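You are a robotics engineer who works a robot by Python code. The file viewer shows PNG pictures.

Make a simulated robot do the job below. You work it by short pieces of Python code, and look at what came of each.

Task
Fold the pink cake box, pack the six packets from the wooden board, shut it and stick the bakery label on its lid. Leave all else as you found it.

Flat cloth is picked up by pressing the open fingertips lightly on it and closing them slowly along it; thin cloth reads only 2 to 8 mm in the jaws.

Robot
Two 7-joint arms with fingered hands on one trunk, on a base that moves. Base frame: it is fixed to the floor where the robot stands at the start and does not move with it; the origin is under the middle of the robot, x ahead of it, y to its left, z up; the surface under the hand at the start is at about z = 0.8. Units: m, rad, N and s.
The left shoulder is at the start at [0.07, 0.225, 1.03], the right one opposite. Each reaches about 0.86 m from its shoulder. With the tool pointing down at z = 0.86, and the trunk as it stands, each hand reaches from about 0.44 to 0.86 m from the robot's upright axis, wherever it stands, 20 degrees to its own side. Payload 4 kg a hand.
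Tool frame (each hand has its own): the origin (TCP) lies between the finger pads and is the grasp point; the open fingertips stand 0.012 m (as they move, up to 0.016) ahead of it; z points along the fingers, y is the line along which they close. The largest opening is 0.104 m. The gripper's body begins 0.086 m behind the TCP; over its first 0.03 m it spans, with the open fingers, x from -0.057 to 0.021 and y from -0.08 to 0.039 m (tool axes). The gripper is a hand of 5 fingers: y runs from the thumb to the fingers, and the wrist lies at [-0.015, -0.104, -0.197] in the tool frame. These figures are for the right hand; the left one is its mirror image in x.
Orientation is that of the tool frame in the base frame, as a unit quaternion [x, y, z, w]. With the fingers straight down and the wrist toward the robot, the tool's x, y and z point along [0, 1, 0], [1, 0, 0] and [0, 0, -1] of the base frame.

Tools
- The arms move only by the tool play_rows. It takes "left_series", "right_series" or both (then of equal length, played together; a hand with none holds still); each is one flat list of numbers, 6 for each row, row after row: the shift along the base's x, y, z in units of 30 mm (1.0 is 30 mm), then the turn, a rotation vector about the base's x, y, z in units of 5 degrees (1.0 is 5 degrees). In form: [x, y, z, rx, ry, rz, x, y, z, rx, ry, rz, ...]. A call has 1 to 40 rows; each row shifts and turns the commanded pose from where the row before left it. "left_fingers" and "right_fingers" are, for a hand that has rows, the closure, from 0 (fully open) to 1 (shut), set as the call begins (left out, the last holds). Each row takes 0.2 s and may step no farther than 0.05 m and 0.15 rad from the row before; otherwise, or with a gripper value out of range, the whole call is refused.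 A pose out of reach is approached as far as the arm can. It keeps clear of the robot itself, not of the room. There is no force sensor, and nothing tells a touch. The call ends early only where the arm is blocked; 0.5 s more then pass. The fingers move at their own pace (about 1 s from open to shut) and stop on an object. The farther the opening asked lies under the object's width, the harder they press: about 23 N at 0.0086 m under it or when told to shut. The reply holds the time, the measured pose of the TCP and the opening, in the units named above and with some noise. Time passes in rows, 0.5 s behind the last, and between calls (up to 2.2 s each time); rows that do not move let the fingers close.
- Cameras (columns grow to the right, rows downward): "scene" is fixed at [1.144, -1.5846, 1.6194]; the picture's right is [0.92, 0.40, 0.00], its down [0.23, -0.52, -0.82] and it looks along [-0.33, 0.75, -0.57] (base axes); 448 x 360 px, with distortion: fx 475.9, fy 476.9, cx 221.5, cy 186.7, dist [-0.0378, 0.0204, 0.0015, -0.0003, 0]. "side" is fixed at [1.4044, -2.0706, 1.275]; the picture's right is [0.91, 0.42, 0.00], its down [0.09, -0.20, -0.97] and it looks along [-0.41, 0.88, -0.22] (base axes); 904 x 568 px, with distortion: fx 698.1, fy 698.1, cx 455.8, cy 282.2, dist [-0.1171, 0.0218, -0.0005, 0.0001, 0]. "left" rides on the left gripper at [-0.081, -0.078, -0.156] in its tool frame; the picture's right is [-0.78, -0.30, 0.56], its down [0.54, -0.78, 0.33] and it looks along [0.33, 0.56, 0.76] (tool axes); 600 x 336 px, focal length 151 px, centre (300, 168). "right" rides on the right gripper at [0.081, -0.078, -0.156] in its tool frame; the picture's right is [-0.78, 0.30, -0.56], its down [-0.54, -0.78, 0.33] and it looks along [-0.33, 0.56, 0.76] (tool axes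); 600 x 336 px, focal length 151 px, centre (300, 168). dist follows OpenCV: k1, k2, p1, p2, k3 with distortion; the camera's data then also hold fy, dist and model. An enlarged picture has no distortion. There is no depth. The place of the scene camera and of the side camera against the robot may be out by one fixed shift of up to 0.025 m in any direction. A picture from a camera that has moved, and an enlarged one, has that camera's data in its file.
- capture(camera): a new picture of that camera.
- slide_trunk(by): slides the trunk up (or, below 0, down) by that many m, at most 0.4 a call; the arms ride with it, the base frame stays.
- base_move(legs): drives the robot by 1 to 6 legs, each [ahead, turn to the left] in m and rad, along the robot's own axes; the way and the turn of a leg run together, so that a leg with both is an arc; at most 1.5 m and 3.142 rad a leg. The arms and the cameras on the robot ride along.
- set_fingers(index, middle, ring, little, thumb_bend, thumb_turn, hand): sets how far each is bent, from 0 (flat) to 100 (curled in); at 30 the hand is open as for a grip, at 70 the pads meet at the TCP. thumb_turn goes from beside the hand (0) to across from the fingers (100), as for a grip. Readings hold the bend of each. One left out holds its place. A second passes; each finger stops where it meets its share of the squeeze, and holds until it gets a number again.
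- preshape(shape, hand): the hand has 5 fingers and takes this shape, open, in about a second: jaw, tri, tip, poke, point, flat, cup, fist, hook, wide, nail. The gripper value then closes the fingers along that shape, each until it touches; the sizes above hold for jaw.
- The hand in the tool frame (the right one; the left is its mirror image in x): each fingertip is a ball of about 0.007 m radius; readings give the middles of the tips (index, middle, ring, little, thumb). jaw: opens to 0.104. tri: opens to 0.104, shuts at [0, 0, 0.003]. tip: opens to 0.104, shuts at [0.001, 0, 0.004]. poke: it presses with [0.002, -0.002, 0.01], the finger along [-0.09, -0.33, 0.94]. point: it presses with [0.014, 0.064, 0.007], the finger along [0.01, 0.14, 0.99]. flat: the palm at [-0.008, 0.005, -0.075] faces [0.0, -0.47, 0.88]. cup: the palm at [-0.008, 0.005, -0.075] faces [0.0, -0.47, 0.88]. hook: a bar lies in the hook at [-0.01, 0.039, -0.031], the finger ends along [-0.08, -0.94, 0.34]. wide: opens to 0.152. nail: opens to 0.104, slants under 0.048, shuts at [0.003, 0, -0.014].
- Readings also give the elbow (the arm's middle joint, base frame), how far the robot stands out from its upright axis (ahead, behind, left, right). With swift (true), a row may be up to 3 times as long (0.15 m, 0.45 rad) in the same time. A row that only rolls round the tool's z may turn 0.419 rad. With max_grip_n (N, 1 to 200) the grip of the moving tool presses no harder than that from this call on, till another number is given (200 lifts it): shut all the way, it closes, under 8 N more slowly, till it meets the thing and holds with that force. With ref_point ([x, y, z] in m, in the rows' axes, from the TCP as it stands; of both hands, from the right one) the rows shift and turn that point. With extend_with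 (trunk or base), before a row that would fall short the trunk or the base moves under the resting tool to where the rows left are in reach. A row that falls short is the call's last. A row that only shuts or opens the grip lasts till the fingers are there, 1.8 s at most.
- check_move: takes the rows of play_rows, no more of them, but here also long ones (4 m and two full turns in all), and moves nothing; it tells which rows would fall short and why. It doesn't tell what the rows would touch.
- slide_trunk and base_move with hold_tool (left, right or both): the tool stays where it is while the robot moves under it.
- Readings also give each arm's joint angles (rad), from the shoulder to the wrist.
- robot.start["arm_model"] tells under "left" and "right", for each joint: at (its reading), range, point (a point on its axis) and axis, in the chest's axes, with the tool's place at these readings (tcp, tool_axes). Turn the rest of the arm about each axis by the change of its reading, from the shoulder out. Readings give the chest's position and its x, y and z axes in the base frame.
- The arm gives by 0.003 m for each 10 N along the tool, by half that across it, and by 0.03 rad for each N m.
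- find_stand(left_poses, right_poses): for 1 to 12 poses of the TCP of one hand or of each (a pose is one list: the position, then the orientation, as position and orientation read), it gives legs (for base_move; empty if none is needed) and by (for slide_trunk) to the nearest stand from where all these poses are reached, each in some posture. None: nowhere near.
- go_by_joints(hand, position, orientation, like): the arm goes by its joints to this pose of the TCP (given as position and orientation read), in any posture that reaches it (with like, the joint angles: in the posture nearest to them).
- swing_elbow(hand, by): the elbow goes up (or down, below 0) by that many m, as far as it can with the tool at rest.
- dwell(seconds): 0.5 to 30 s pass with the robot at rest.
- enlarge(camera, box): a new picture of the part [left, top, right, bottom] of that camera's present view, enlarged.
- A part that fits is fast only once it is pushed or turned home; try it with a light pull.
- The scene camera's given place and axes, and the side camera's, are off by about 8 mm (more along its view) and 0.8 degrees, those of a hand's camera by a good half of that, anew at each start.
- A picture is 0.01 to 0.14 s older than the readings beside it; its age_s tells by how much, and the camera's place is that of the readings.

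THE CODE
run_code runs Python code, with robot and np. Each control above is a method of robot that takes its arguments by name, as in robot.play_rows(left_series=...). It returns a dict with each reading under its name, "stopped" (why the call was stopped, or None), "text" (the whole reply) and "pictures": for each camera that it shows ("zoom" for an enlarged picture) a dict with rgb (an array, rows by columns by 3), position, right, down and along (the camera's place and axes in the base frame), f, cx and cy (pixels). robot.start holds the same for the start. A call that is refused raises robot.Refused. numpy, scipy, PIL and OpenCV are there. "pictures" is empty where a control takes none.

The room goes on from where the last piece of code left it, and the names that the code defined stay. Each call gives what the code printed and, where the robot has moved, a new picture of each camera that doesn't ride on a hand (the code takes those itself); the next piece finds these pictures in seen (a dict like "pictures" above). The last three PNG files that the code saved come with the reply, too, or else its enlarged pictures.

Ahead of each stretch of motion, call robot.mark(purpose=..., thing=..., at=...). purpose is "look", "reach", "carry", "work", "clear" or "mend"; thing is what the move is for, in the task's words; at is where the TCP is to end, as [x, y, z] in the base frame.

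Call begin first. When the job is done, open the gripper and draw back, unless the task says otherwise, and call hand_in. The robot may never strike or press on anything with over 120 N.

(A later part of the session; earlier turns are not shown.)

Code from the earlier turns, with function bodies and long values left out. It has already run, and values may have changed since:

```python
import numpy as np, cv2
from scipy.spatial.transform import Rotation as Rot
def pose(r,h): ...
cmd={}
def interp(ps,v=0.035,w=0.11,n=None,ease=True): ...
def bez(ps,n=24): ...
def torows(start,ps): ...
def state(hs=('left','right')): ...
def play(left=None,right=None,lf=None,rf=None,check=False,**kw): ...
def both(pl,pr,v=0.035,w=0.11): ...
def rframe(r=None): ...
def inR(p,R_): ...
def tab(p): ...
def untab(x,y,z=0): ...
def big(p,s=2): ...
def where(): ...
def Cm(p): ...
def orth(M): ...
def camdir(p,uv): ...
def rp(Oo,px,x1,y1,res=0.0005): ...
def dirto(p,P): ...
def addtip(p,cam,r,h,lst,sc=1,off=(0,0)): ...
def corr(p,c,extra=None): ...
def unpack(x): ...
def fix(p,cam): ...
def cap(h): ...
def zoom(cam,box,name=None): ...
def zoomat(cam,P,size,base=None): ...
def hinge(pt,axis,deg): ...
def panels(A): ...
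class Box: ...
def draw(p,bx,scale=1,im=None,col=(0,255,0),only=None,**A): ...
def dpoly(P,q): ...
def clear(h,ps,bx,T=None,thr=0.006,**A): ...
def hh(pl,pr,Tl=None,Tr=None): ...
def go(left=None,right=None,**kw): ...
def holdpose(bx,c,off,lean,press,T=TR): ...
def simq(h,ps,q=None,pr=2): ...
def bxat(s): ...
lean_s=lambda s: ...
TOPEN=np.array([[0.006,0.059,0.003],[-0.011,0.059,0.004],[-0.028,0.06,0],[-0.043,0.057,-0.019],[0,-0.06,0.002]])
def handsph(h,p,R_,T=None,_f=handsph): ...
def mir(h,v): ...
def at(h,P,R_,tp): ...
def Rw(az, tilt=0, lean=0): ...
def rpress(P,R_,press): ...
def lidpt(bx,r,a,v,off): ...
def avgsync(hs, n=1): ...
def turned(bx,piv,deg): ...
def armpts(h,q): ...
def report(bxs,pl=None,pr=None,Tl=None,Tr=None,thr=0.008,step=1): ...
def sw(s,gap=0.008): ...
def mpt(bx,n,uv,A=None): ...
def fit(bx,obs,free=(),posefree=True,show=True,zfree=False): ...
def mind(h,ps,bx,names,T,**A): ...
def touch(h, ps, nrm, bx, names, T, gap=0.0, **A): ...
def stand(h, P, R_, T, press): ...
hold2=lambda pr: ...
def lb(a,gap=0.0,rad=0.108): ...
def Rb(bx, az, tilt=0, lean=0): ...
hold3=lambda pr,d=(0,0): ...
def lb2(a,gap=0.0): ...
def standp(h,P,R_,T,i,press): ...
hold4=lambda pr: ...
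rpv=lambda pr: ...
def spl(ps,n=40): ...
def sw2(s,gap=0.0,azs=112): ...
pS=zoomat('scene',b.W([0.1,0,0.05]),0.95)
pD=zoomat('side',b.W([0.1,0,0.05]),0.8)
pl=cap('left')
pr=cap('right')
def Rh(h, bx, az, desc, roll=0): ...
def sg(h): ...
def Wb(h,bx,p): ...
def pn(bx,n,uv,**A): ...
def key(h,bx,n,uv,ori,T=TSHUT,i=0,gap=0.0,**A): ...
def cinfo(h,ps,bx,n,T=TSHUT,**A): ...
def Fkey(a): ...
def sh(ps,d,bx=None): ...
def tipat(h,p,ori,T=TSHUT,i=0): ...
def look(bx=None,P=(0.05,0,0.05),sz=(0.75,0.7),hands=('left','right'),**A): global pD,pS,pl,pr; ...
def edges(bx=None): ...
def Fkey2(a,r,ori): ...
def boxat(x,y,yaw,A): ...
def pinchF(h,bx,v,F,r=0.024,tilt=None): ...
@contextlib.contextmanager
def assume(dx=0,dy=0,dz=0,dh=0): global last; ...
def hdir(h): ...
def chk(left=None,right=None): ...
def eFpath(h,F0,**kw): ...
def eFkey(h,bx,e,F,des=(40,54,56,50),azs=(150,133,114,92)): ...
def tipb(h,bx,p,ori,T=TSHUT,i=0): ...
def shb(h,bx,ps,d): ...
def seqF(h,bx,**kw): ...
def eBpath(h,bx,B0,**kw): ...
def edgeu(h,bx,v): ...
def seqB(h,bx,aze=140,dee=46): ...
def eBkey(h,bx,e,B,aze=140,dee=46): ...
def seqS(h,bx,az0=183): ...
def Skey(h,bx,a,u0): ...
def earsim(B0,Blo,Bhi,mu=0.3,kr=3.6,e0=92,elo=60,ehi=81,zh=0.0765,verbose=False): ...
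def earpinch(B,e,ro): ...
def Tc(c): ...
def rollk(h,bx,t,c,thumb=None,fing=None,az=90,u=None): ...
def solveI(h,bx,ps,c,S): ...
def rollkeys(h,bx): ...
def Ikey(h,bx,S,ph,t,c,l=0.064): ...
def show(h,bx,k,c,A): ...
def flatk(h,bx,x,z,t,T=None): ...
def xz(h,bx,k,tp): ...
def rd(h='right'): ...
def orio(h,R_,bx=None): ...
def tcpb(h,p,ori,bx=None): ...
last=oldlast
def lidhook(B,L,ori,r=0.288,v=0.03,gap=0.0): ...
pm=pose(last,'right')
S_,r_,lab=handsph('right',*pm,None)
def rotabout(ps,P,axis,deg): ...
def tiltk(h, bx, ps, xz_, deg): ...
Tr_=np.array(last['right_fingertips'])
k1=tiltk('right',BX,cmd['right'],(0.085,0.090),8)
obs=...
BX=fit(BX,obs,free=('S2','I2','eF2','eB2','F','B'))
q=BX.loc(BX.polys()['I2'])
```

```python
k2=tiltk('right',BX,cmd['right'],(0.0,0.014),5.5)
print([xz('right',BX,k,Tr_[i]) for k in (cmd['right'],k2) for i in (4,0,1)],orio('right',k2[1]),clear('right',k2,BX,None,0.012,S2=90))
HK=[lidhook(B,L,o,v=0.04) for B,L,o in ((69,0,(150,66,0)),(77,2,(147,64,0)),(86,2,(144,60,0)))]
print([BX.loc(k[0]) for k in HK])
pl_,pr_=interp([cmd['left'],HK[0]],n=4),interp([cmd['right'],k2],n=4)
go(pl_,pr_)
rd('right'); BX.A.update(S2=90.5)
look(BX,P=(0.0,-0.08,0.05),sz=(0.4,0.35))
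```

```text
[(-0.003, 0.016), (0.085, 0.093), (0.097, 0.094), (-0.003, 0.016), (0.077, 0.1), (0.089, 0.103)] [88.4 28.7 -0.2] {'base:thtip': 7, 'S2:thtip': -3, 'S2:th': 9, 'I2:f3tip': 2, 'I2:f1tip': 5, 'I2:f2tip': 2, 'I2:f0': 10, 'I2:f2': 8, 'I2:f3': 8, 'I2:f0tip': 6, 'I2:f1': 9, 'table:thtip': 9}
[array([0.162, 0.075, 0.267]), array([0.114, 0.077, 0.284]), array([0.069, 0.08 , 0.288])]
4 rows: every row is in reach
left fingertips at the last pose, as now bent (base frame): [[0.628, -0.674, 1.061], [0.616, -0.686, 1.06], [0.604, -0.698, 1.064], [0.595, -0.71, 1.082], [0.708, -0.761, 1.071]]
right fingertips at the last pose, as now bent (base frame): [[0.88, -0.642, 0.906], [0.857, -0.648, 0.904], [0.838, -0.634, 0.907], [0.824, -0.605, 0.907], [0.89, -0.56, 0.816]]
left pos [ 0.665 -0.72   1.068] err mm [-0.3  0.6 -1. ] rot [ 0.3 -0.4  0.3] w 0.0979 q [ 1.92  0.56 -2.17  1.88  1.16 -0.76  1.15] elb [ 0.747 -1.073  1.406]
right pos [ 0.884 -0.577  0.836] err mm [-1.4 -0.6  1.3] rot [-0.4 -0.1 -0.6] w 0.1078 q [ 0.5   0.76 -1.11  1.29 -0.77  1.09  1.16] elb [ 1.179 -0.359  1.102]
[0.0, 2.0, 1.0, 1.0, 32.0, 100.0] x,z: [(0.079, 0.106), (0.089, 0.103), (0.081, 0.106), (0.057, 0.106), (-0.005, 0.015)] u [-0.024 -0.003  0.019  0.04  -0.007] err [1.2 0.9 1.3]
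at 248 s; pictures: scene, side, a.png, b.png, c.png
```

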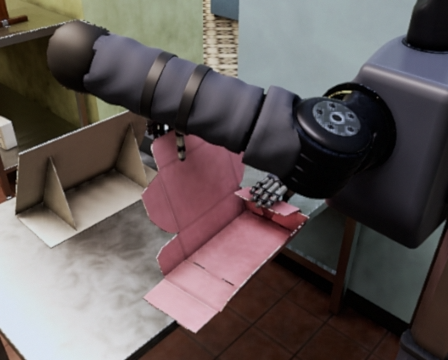

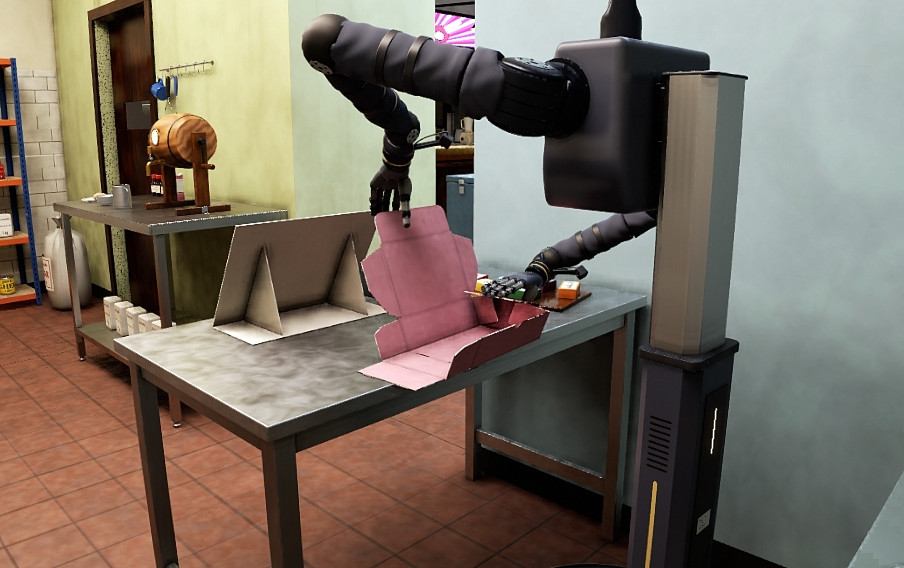

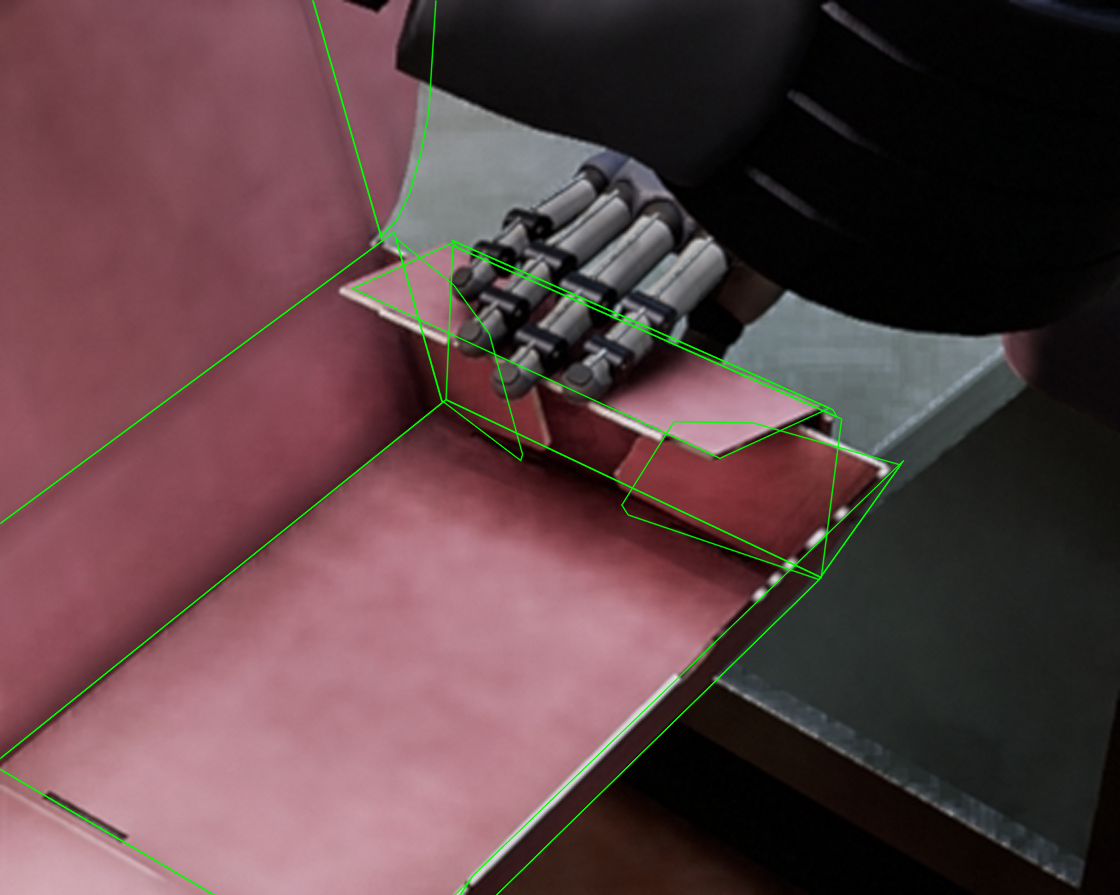

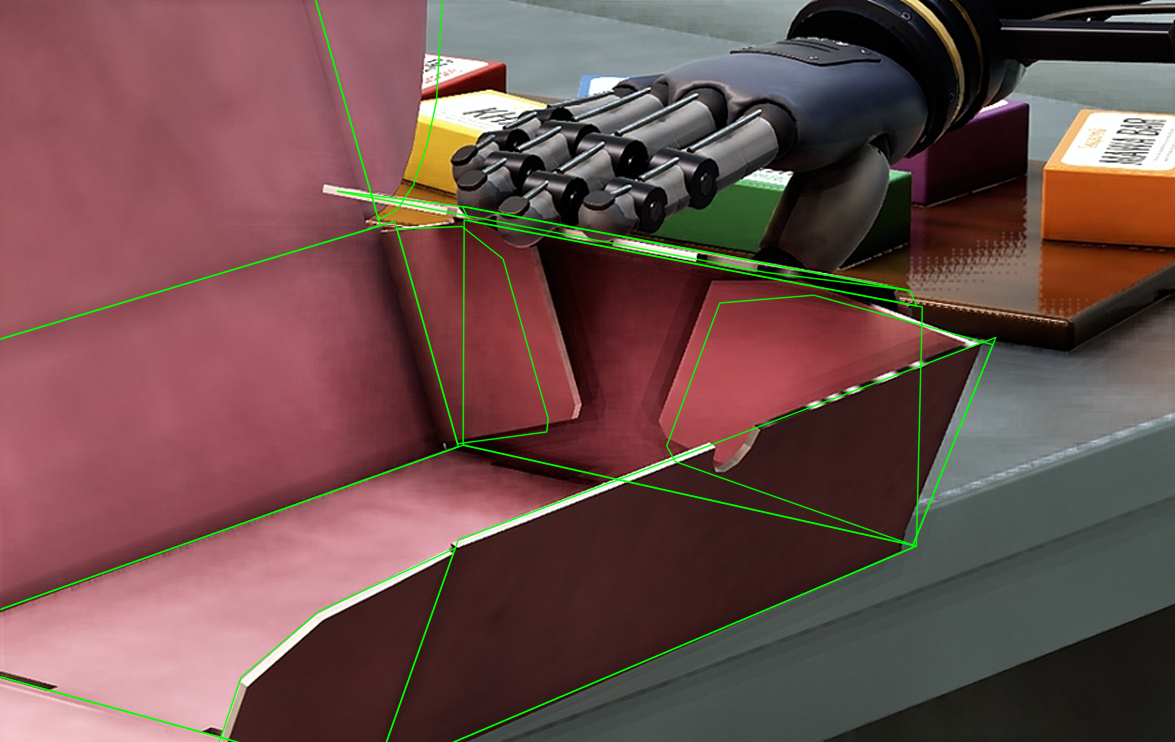

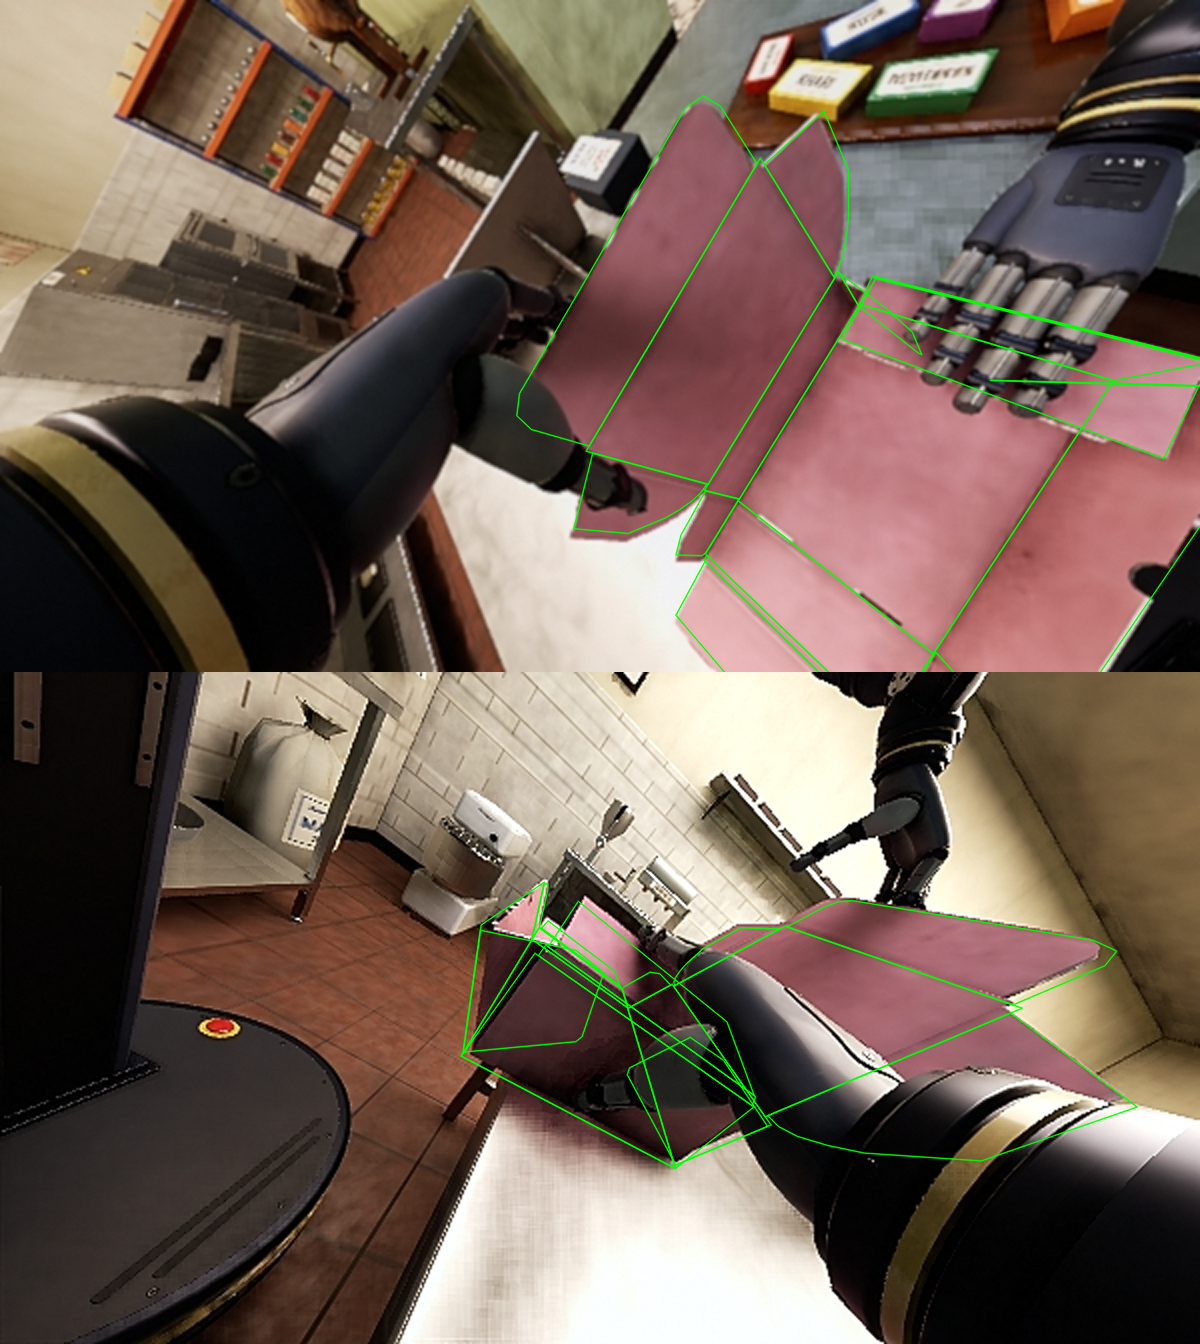

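```python
obs=[(pS,2.5,(340,291),'I2',(0.078,-0.285)),(pS,2.5,(714,459),'I2',(-0.078,-0.285)),(pD,1.3,(323,188),'I2',(0.078,-0.285)),(pD,1.3,(758,266),'I2',(-0.078,-0.285)),(pl,2,(838,341),'I2',(0.078,-0.285)),(pl,2,(1163,457),'I2',(-0.078,-0.285)),(pD,1.3,(900,292),'P2',(-0.083,-0.213)),
(pS,2.5,(616,470),'eF2',(-0.090,-0.209)),(pD,1.3,(660,415),'eF2',(-0.090,-0.209)),(pD,1.3,(578,404),'eB2',(0.090,-0.209)),(pS,2.5,(548,438),'eB2',(0.090,-0.209)),
(pD,1.3,(980,344),'F',(-0.157,-0.13)),(pD,1.3,(901,541),'F',(-0.085,-0.13)),(pD,1.3,(452,545),'F',(-0.1595,0.13)),(pS,2.5,(888,467),'F',(-0.157,-0.13)),(pS,2.5,(376,242),'B',(0.157,-0.13)),(pl,2,(571,537),'W1',(0.294,0.188)),(pl,2,(821,116),'W2',(0.294,-0.188)),(pr,2,(476,1053-672),'F',(-0.085,-0.13))]
BX=fit(BX,obs,free=('S2','I2','eF2','eB2','F','B'))
rd('right')
HK=[lidhook(B,L,o,v=0.036) for B,L,o in ((77,1,(147,64,0)),(87,2,(144,60,0)))]
print(clear('right',pose(last,'right'),BX,None,0.03,B=88),hh(HK[-1],cmd['right']))
go(interp([cmd['left']]+HK,v=0.016))
rd('right'); BX.A.update(B=87,L=1,eB2=91)
look(BX,P=(0.0,-0.08,0.05),sz=(0.4,0.35))
```

```text
box [ 1.02  -0.379] yaw -174.7 {'S2': 88.6, 'I2': 42.2, 'eF2': 107.2, 'eB2': 106.0, 'F': 68.2, 'B': 70.0} res [1.4 1.7 0.6 1.1 1.1 2.2 1.1 1.  1.9 1.  0.4 0.7 2.7 0.2 0.3 1.7 0.7 3.  3.1]
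[0.0, 2.0, 1.0, 1.0, 32.0, 100.0] x,z: [(0.075, 0.106), (0.085, 0.103), (0.077, 0.106), (0.052, 0.106), (-0.009, 0.015)] u [-0.027 -0.005  0.016  0.037 -0.01 ] err [1.2 0.9 1.3]
{'base:thtip': 10, 'eF2:thtip': 28, 'eF2:f0': 28, 'S2:thtip': 1, 'S2:th': 12, 'S2:f3': 29, 'P2:th': 30, 'P2:f0': 29, 'P2:f3': 23, 'I2:f3tip': 5, 'I2:f1tip': 3, 'I2:f2tip': 1, 'I2:f0': 7, 'I2:f2': 11, 'I2:f3': 11, 'I2:f0tip': 0, 'I2:f1': 11, 'table:thtip': 10} (210, 'f0tip', 'f2tip')
8 rows: every row is in reach
left fingertips at the last pose, as now bent (base frame): [[0.725, -0.701, 1.088], [0.712, -0.712, 1.087], [0.699, -0.723, 1.091], [0.69, -0.736, 1.109], [0.796, -0.795, 1.086]]
left pos [ 0.761 -0.749  1.09 ] err mm [2.1 2.6 0.5] rot [ 0.4 -0.4  0.4] w 0.0979 q [ 1.94  0.72 -2.13  2.3   0.84 -0.9   1.42] elb [ 0.755 -1.124  1.407]
[3.0, 1.0, 1.0, 1.0, 32.0, 100.0] x,z: [(0.075, 0.103), (0.086, 0.106), (0.077, 0.106), (0.052, 0.106), (-0.009, 0.014)] u [-0.026 -0.006  0.016  0.037 -0.02 ] err [1.2 1.5 1.5]
at 252 s; pictures: scene, side, a.png, b.png, c.png
```

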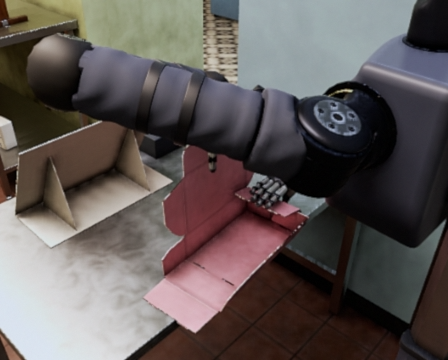

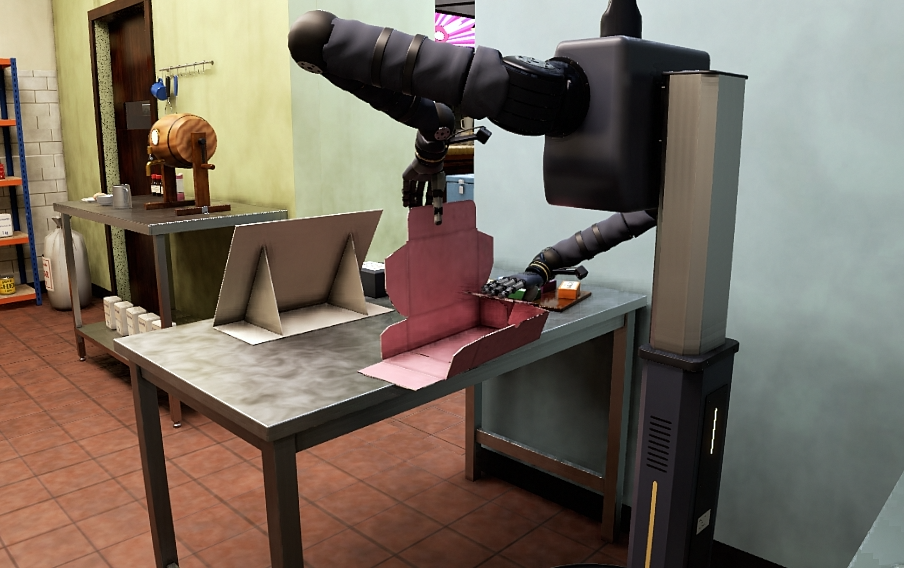

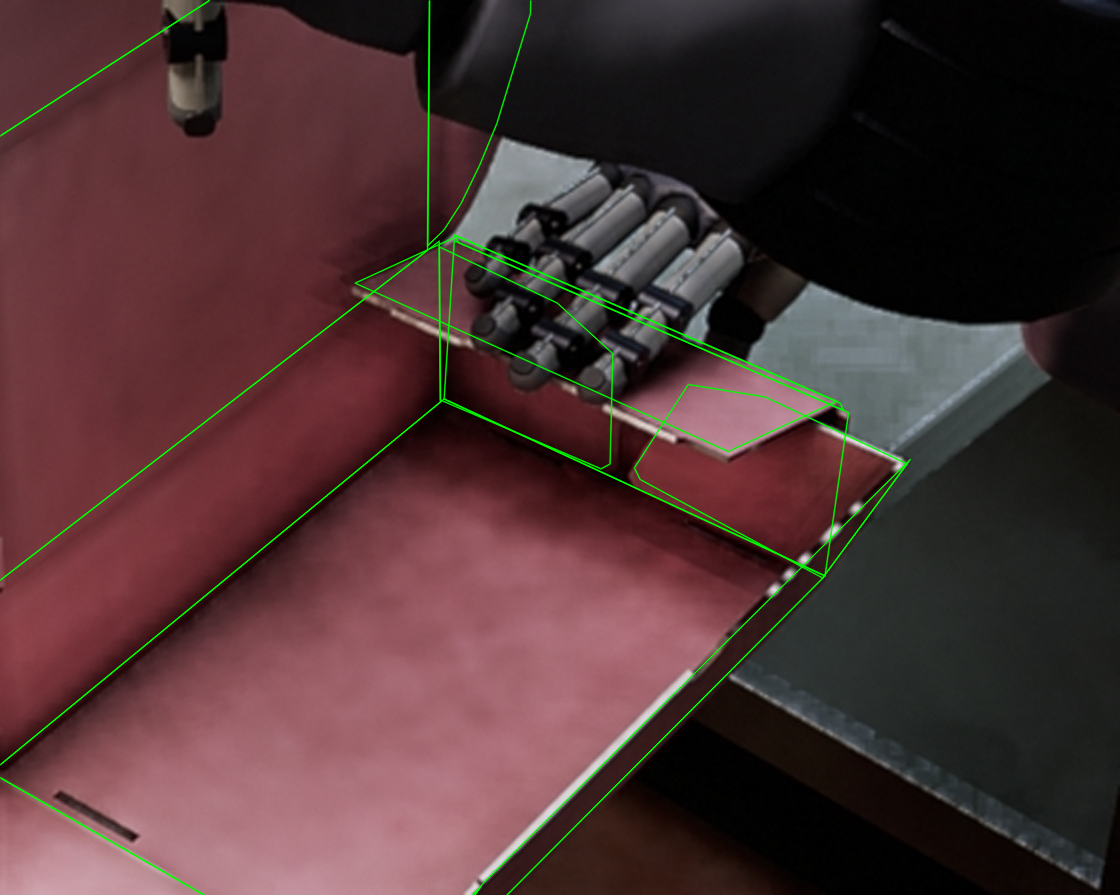

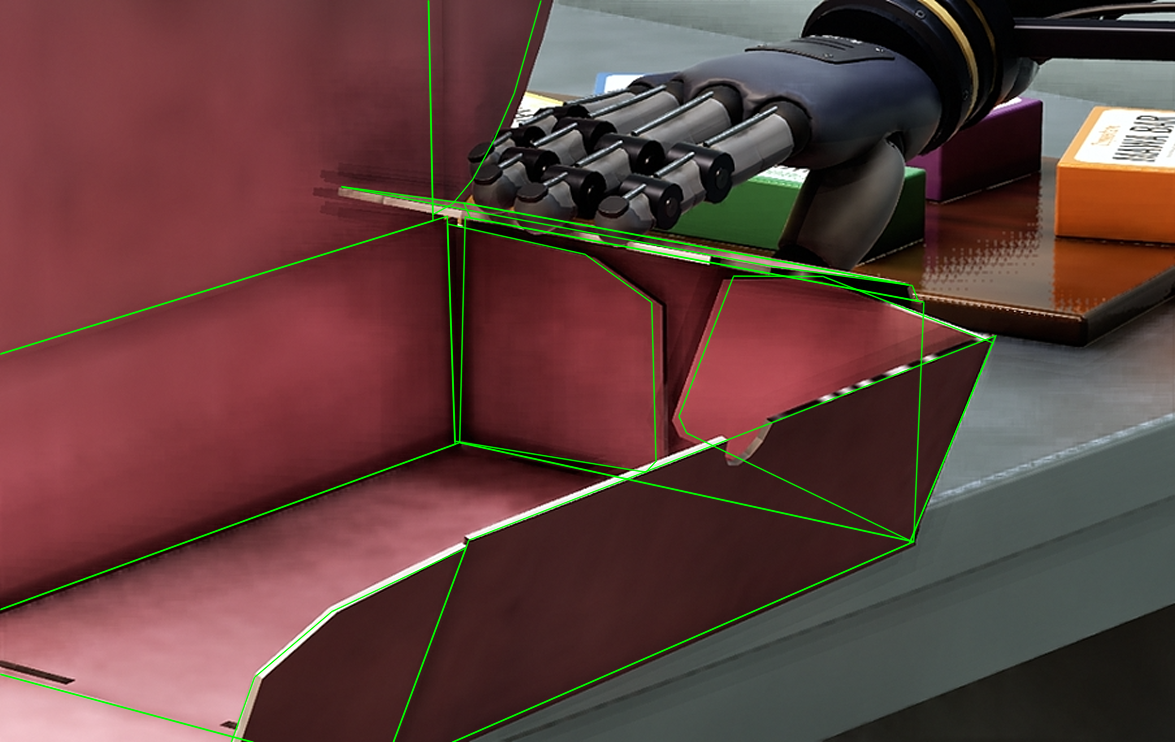

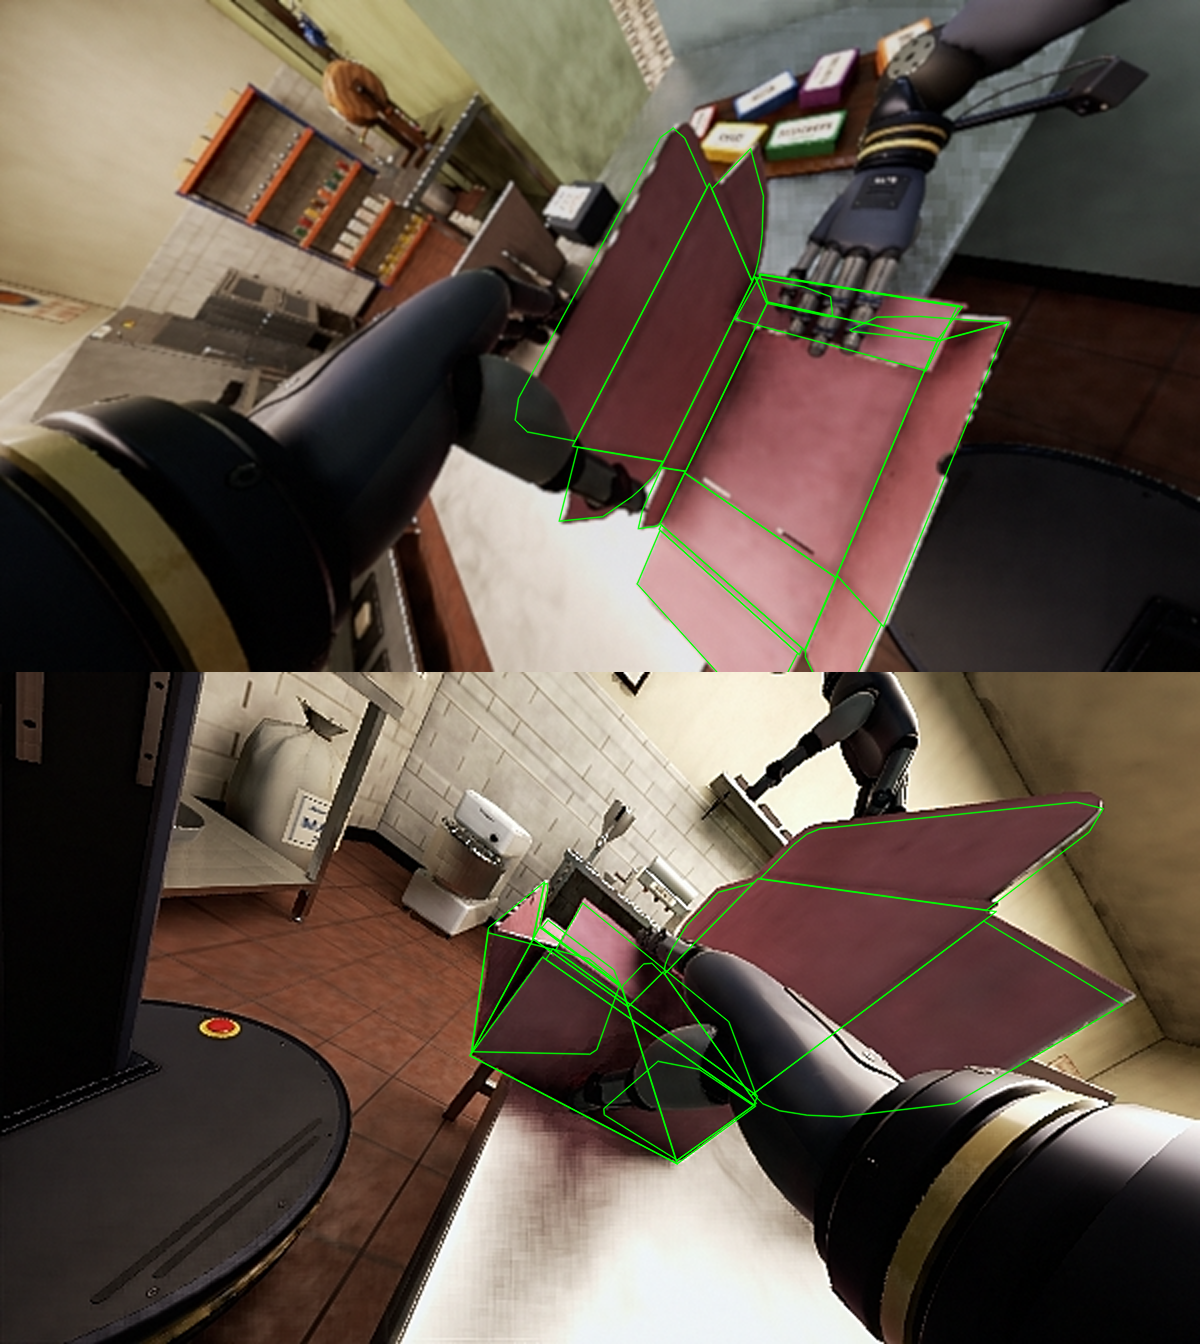

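```python
def pushF(F,ori,v=0.028,r=0.058,gap=0.0): return key('left',BX,'F',(-0.085-r,v),ori,T=TOPEN,i=4,gap=gap,F=F)
F0=pushF(68,(160,58,0),gap=0.008); F1=pushF(78,(160,57,0)); F2=pushF(89,(160,56,0))
a1=lidhook(78,0,(146,62,0),v=0.036); a2=sh(a1,[0.008,0,0.038])
PF=interp(spl([cmd['left'],a1,a2,tcpb('left',(0.075,0.066,0.325),(146,62,0)),tcpb('left',(0.035,0.055,0.26),(150,62,0)),sh(F0,[-0.002,0,0.05]),F0]),v=0.033)
PF2=interp([F0,F1,F2],v=0.009)
print(len(PF),len(PF2),chk(PF+PF2))
for i,p in enumerate(PF+PF2): print(i,BX.loc(p[0]).round(3),clear('left',p,BX,TOPEN,0.02,B=78,L=0),hh(p,cmd['right'],TOPEN)[0])
simq('left',PF+PF2,pr=3);
```

```text
16 6 every row is in reach
0 [0.079 0.075 0.284] {'T:f3tip': -5, 'T:f1tip': 1, 'T:f2tip': -6, 'T:f2': 0, 'T:f3': 10, 'T:f0tip': 13, 'T:f1': 2} 215
1 [0.111 0.074 0.281] {'T:f1tip': 13, 'T:f0': -6, 'T:f2': 19, 'T:f3': 20, 'T:f0tip': -2, 'T:f1': 13} 228
2 [0.124 0.074 0.306] {'T:f0': 18, 'T:f0tip': 12} 251
3 [0.106 0.071 0.323] {'T:f1tip': 13, 'T:f0tip': 10} 256
4 [0.074 0.066 0.324] {'T:f1tip': 19, 'T:f2tip': 16} 240
5 [0.054 0.06  0.302] {} 212
6 [0.041 0.057 0.272] {} 182
7 [0.024 0.052 0.245] {} 153
8 [0.003 0.044 0.222] {} 125
9 [-0.02   0.035  0.201] {} 99
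10 [-0.042  0.026  0.179] {} 72
11 [-0.062  0.017  0.155] {} 49
12 [-0.078  0.011  0.128] {} 28
13 [-0.083  0.008  0.096] {} 23
14 [-0.083  0.007  0.064] {'F:thtip': 14, 'F:th': 14} 28
15 [-0.081  0.008  0.048] {'F:thtip': 18, 'F:th': 8} 30
16 [-0.078  0.008  0.05 ] {'F:thtip': 14, 'F:th': 6} 29
17 [-0.07   0.008  0.054] {'F:thtip': 5, 'F:th': -1} 23
18 [-0.063  0.008  0.058] {'F:thtip': -3, 'F:th': -6} 19
19 [-0.055  0.008  0.062] {'F:thtip': -7, 'F:th': 0} 16
20 [-0.047  0.008  0.065] {'F:thtip': -3, 'F:th': 7} 15
21 [-0.043  0.008  0.066] {'F:thtip': 1, 'F:th': 11} 16
0 [ 1.6   0.8  -1.76  2.24  0.87 -1.08  1.15] 0.0 0.28 elb [0.313 0.449 1.326] wr [0.374 0.148 1.28 ] 0.316
3 [ 1.4   0.76 -1.37  2.14  1.   -1.3   0.93] 0.0 0.38 elb [0.319 0.439 1.282] wr [0.404 0.142 1.321] 0.344
6 [ 1.25  0.7  -1.43  2.31  0.75 -1.43  1.19] 0.0 0.2 elb [0.322 0.423 1.241] wr [0.338 0.114 1.27 ] 0.295
9 [ 0.9   0.56 -1.46  2.37  0.32 -1.62  1.3 ] 0.0 0.14 elb [0.299 0.384 1.142] wr [0.271 0.079 1.196] 0.278
12 [ 0.3   0.39 -1.3   2.27 -0.24 -1.64  1.06] 0.0 0.24 elb [0.166 0.333 1.024] wr [0.208 0.041 1.12 ] 0.306
15 [-0.05  0.32 -1.07  2.06 -0.46 -1.3   0.92] 0.0 0.46 elb [0.063 0.311 1.002] wr [0.201 0.035 1.038] 0.365
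18 [-0.07  0.28 -0.99  2.06 -0.44 -1.28  0.84] 0.0 0.45 elb [0.059 0.301 0.999] wr [0.217 0.038 1.047] 0.363
21 [-0.04  0.28 -0.96  2.06 -0.41 -1.27  0.81] 0.0 0.45 elb [0.07  0.3   0.999] wr [0.233 0.041 1.053] 0.364
at 254 s; pictures: scene, side
```

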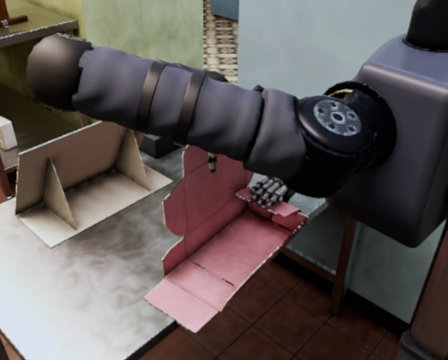

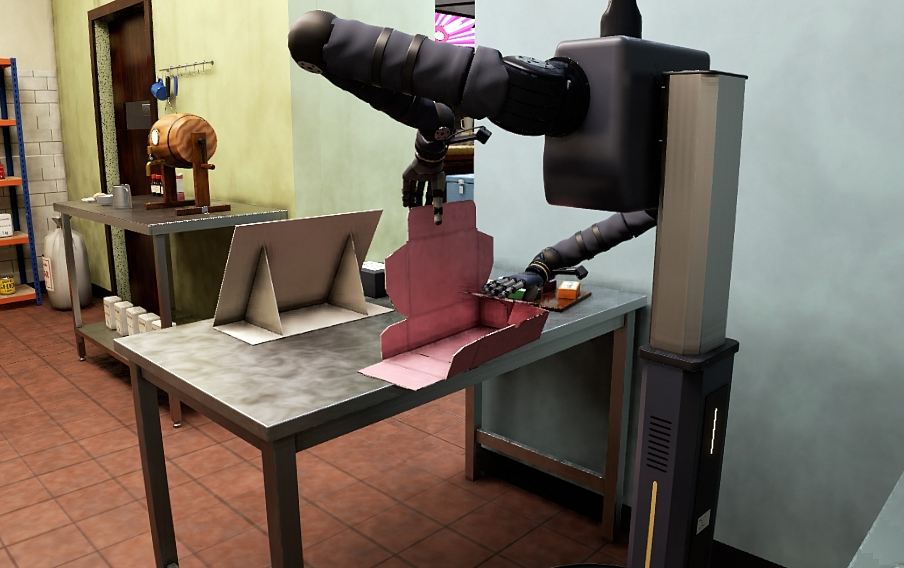

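```python
F0=pushF(68,(172,60,0),v=0.042,gap=0.008); F1=pushF(78,(172,59,0),v=0.042); F2=pushF(88,(172,58,0),v=0.042)
a2=sh(a1,[0.008,0,0.044])
PF=interp(spl([cmd['left'],a1,a2,tcpb('left',(0.075,0.068,0.33),(146,62,0)),tcpb('left',(0.035,0.062,0.26),(150,62,0)),sh(F0,[-0.002,0.004,0.05]),F0]),v=0.033)
PF2=interp([F0,F1,F2],v=0.009)
t=chk(PF+PF2); print(len(PF),len(PF2),t)
print([hh(p,cmd['right'],TOPEN)[0] for p in PF+PF2])
for i,p in enumerate(PF): print(i,clear('left',p,BX,TOPEN,0.015,B=78,L=0),end=' ')
if 'every row' in t:
    robot.mark(purpose='mend',thing='front wall of the pink cake box (push it upright so that the ear drops under the inner wall)',at=list(map(float,F2[0])))
    play(PF+PF2)
    rd('right'); BX.A.update(B=78,L=0,eB2=91,F=88,eF2=91)
    look(BX,P=(0.0,-0.08,0.05),sz=(0.4,0.35))
```

```text
16 6 every row is in reach
[215, 228, 252, 262, 247, 220, 190, 162, 136, 112, 89, 70, 58, 57, 57, 57, 55, 53, 51, 50, 50, 51]
0 {'T:f3tip': -5, 'T:f1tip': 1, 'T:f2tip': -7, 'T:f2': 0, 'T:f3': 10, 'T:f0tip': 13, 'T:f1': 2} 1 {'T:f1tip': 14, 'T:f0': -6, 'T:f0tip': -1, 'T:f1': 14} 2 {'T:f0tip': 12} 3 {} 4 {} 5 {} 6 {} 7 {} 8 {} 9 {} 10 {} 11 {} 12 {} 13 {} 14 {'F:th': 14} 15 {'F:th': 8} left pos [ 0.869 -0.735  0.866] err mm [-1.7  1.1  0.4] rot [ 0.  -0.3 -0.1] w 0.0962 q [ 1.13  0.29 -2.17  2.08  0.18 -1.6   2.15] elb [ 0.764 -0.995  1.172]
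[0.0, 3.0, 1.0, 1.0, 32.0, 100.0] x,z: [(0.075, 0.107), (0.085, 0.102), (0.077, 0.105), (0.052, 0.106), (-0.01, 0.013)] u [-0.029 -0.005  0.016  0.037 -0.016] err [1.5 1.  1. ]
at 262 s; pictures: scene, side, a.png, b.png, c.png
```

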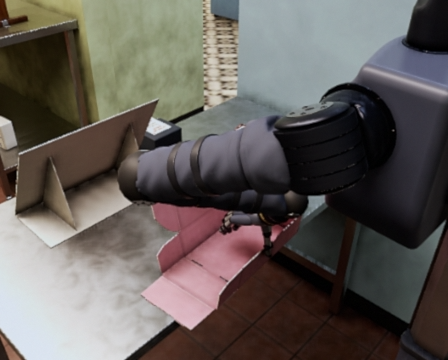

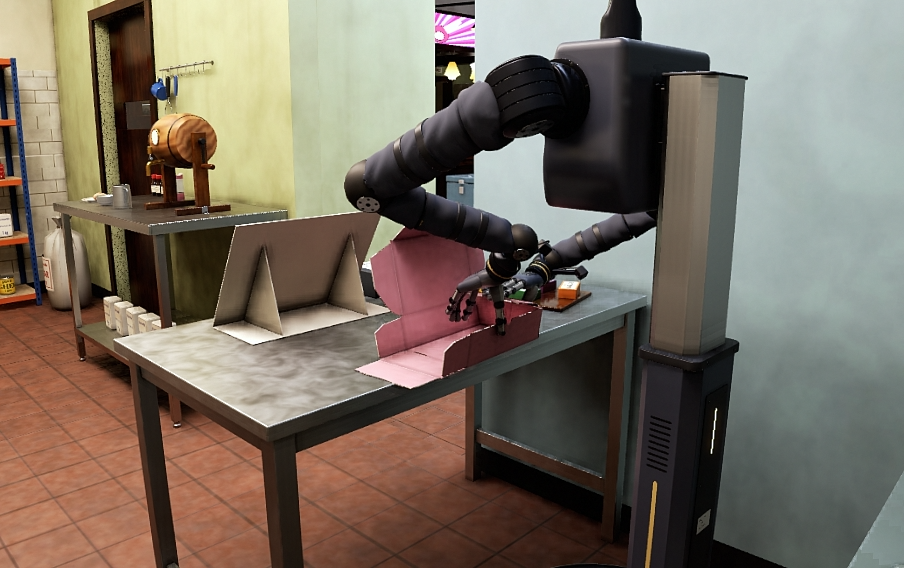

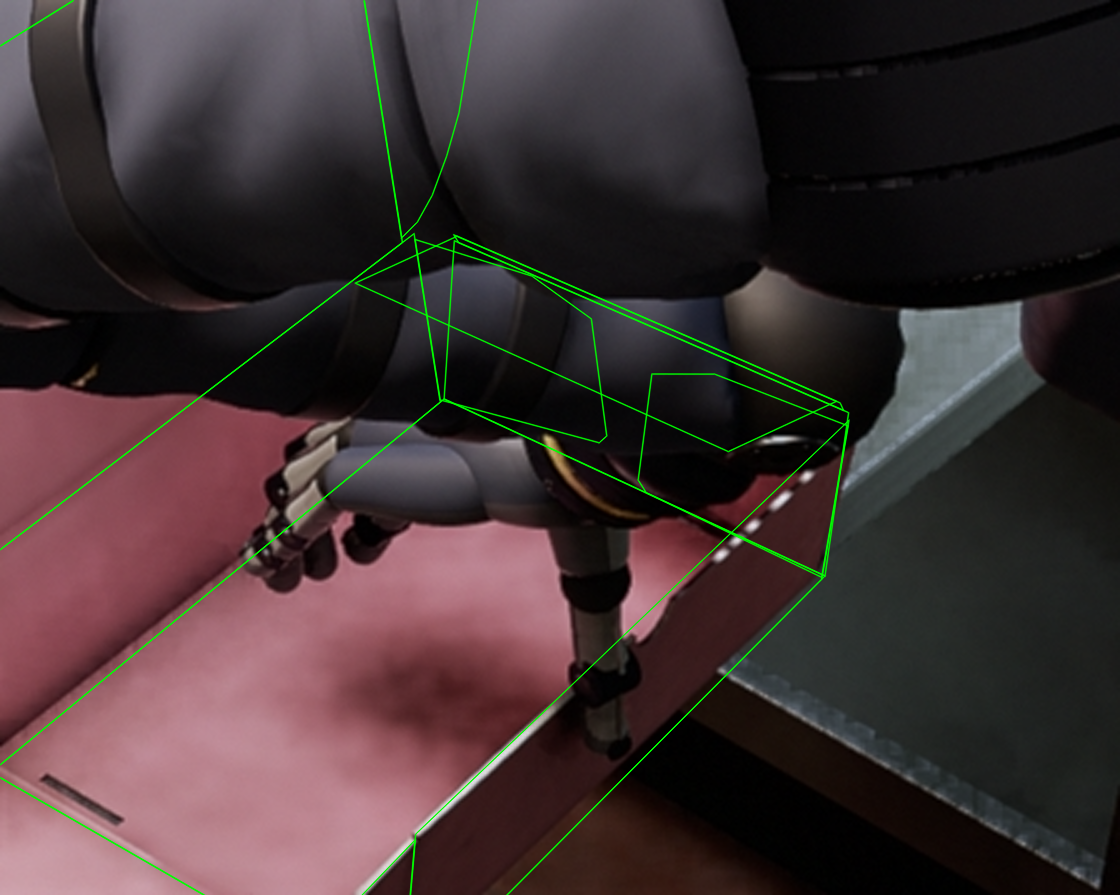

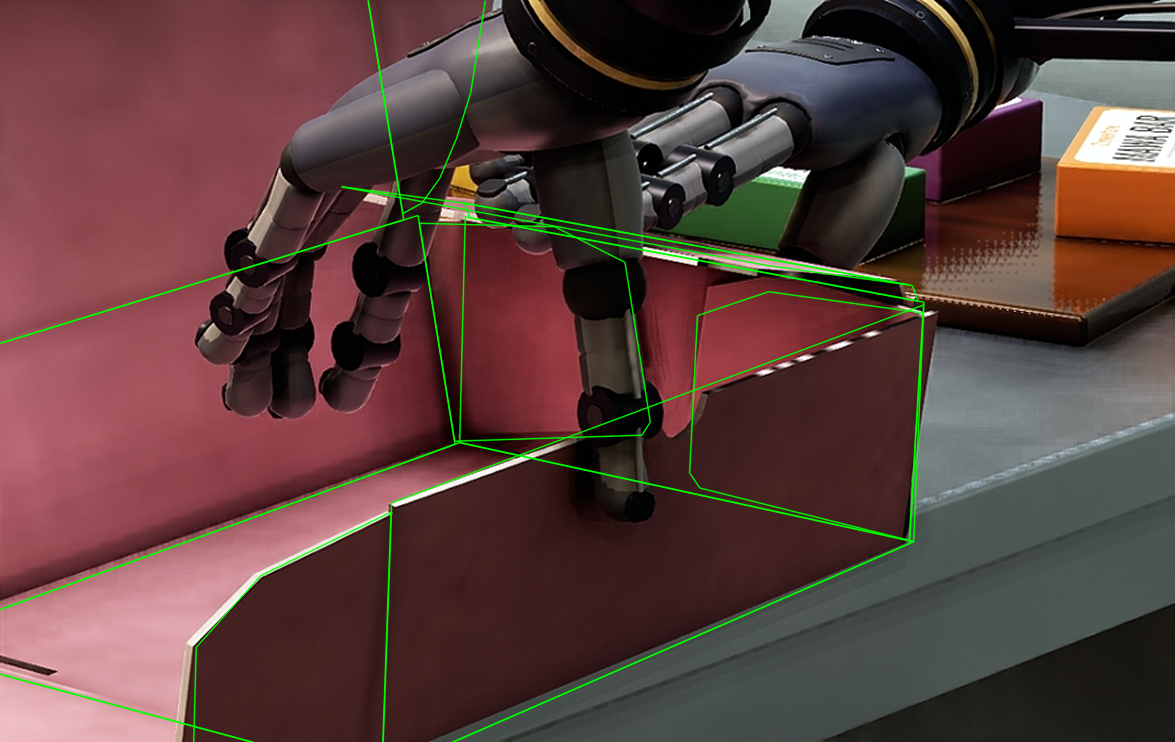

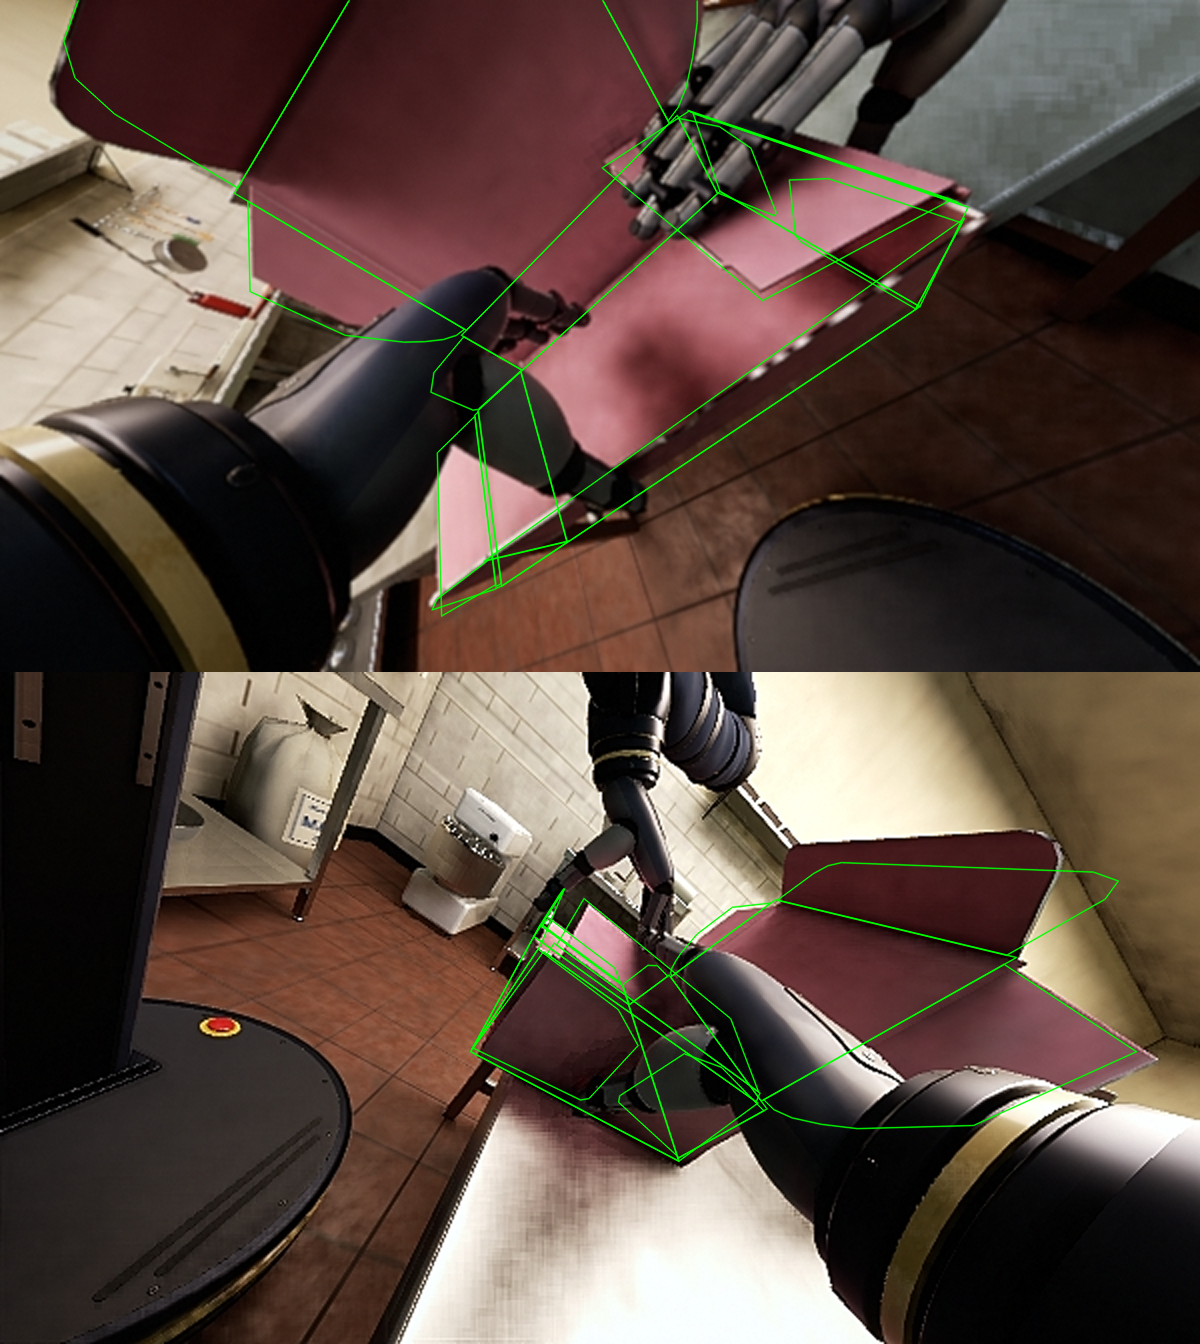

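```python
obs=[(pr,2,(1018,958-672),'L',(0.3245,-0.118)),(pr,2,(782,900-672),'L',(0.3245,0.118)),(pr,2,(1158,1058-672),'W2',(0.294,-0.188)),(pr,2,(1062,852-672),'T',(0.374,-0.118)),(pr,2,(786,849-672),'T',(0.388,0.112)),
(pl,2,(252,276),'W1',(0.294,0.188)),(pl,2,(759,289),'I2',(-0.078,-0.285)),(pl,2,(988,216),'F',(-0.157,-0.13)),(pl,2,(955,186),'P2',(-0.083,-0.213)),(pl,2,(608,158),'I2',(0.078,-0.285)),
(pD,1.3,(936,313),'F',(-0.157,-0.13)),(pD,1.3,(907,541),'F',(-0.085,-0.13)),(pD,1.3,(391,508),'F',(-0.1595,0.13)),(pD,1.3,(756,273),'I2',(-0.078,-0.285)),(pD,1.3,(900,288),'P2',(-0.083,-0.213)),(pS,2.5,(416,835),'F',(-0.1595,0.13)),(pD,1.3,(707,285),'eF2',(-0.1405,-0.209)),(pr,2,(683,1165-672),'base',(0.085,-0.1325)),(pD,1.3,(55,672),'base',(0.028,0.1266))]
BX.A['T']=50
BX=fit(BX,obs,free=('S2','I2','F','B','T','L','eF2'))
rd('right')
a,ra=armpts('left',np.array(last['left_joint angles']))
for n in ('T','L','W1'): print(n,round((dpoly(a,BX.polys()[n])-ra).min()*1000))
print(BX.loc(a[[0,7,8,13,19]]))
look(BX,P=(0.05,0,0.15),sz=(0.7,0.6))
```

```text
box [ 1.012 -0.376] yaw -175.9 {'S2': 87.1, 'I2': 45.8, 'F': 81.0, 'B': 75.3, 'T': 61.8, 'L': 6.0, 'eF2': 92.7} res [1.6 2.  0.8 5.1 2.3 3.3 0.3 3.6 0.8 1.7 1.2 2.4 1.1 1.5 3.  0.9 1.  2.8 2.1]
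[0.0, 3.0, 1.0, 1.0, 32.0, 100.0] x,z: [(0.077, 0.107), (0.088, 0.102), (0.081, 0.105), (0.056, 0.106), (-0.007, 0.013)] u [-0.035 -0.011  0.01   0.031 -0.02 ] err [1.4 1.1 1. ]
T 140
L 190
W1 180
[[-0.218  0.279  0.473]
 [-0.013  0.311  0.37 ]
 [-0.013  0.311  0.37 ]
 [-0.081  0.2    0.317]
 [-0.163  0.066  0.253]]
at 264 s; pictures: a.png, b.png, c.png
```

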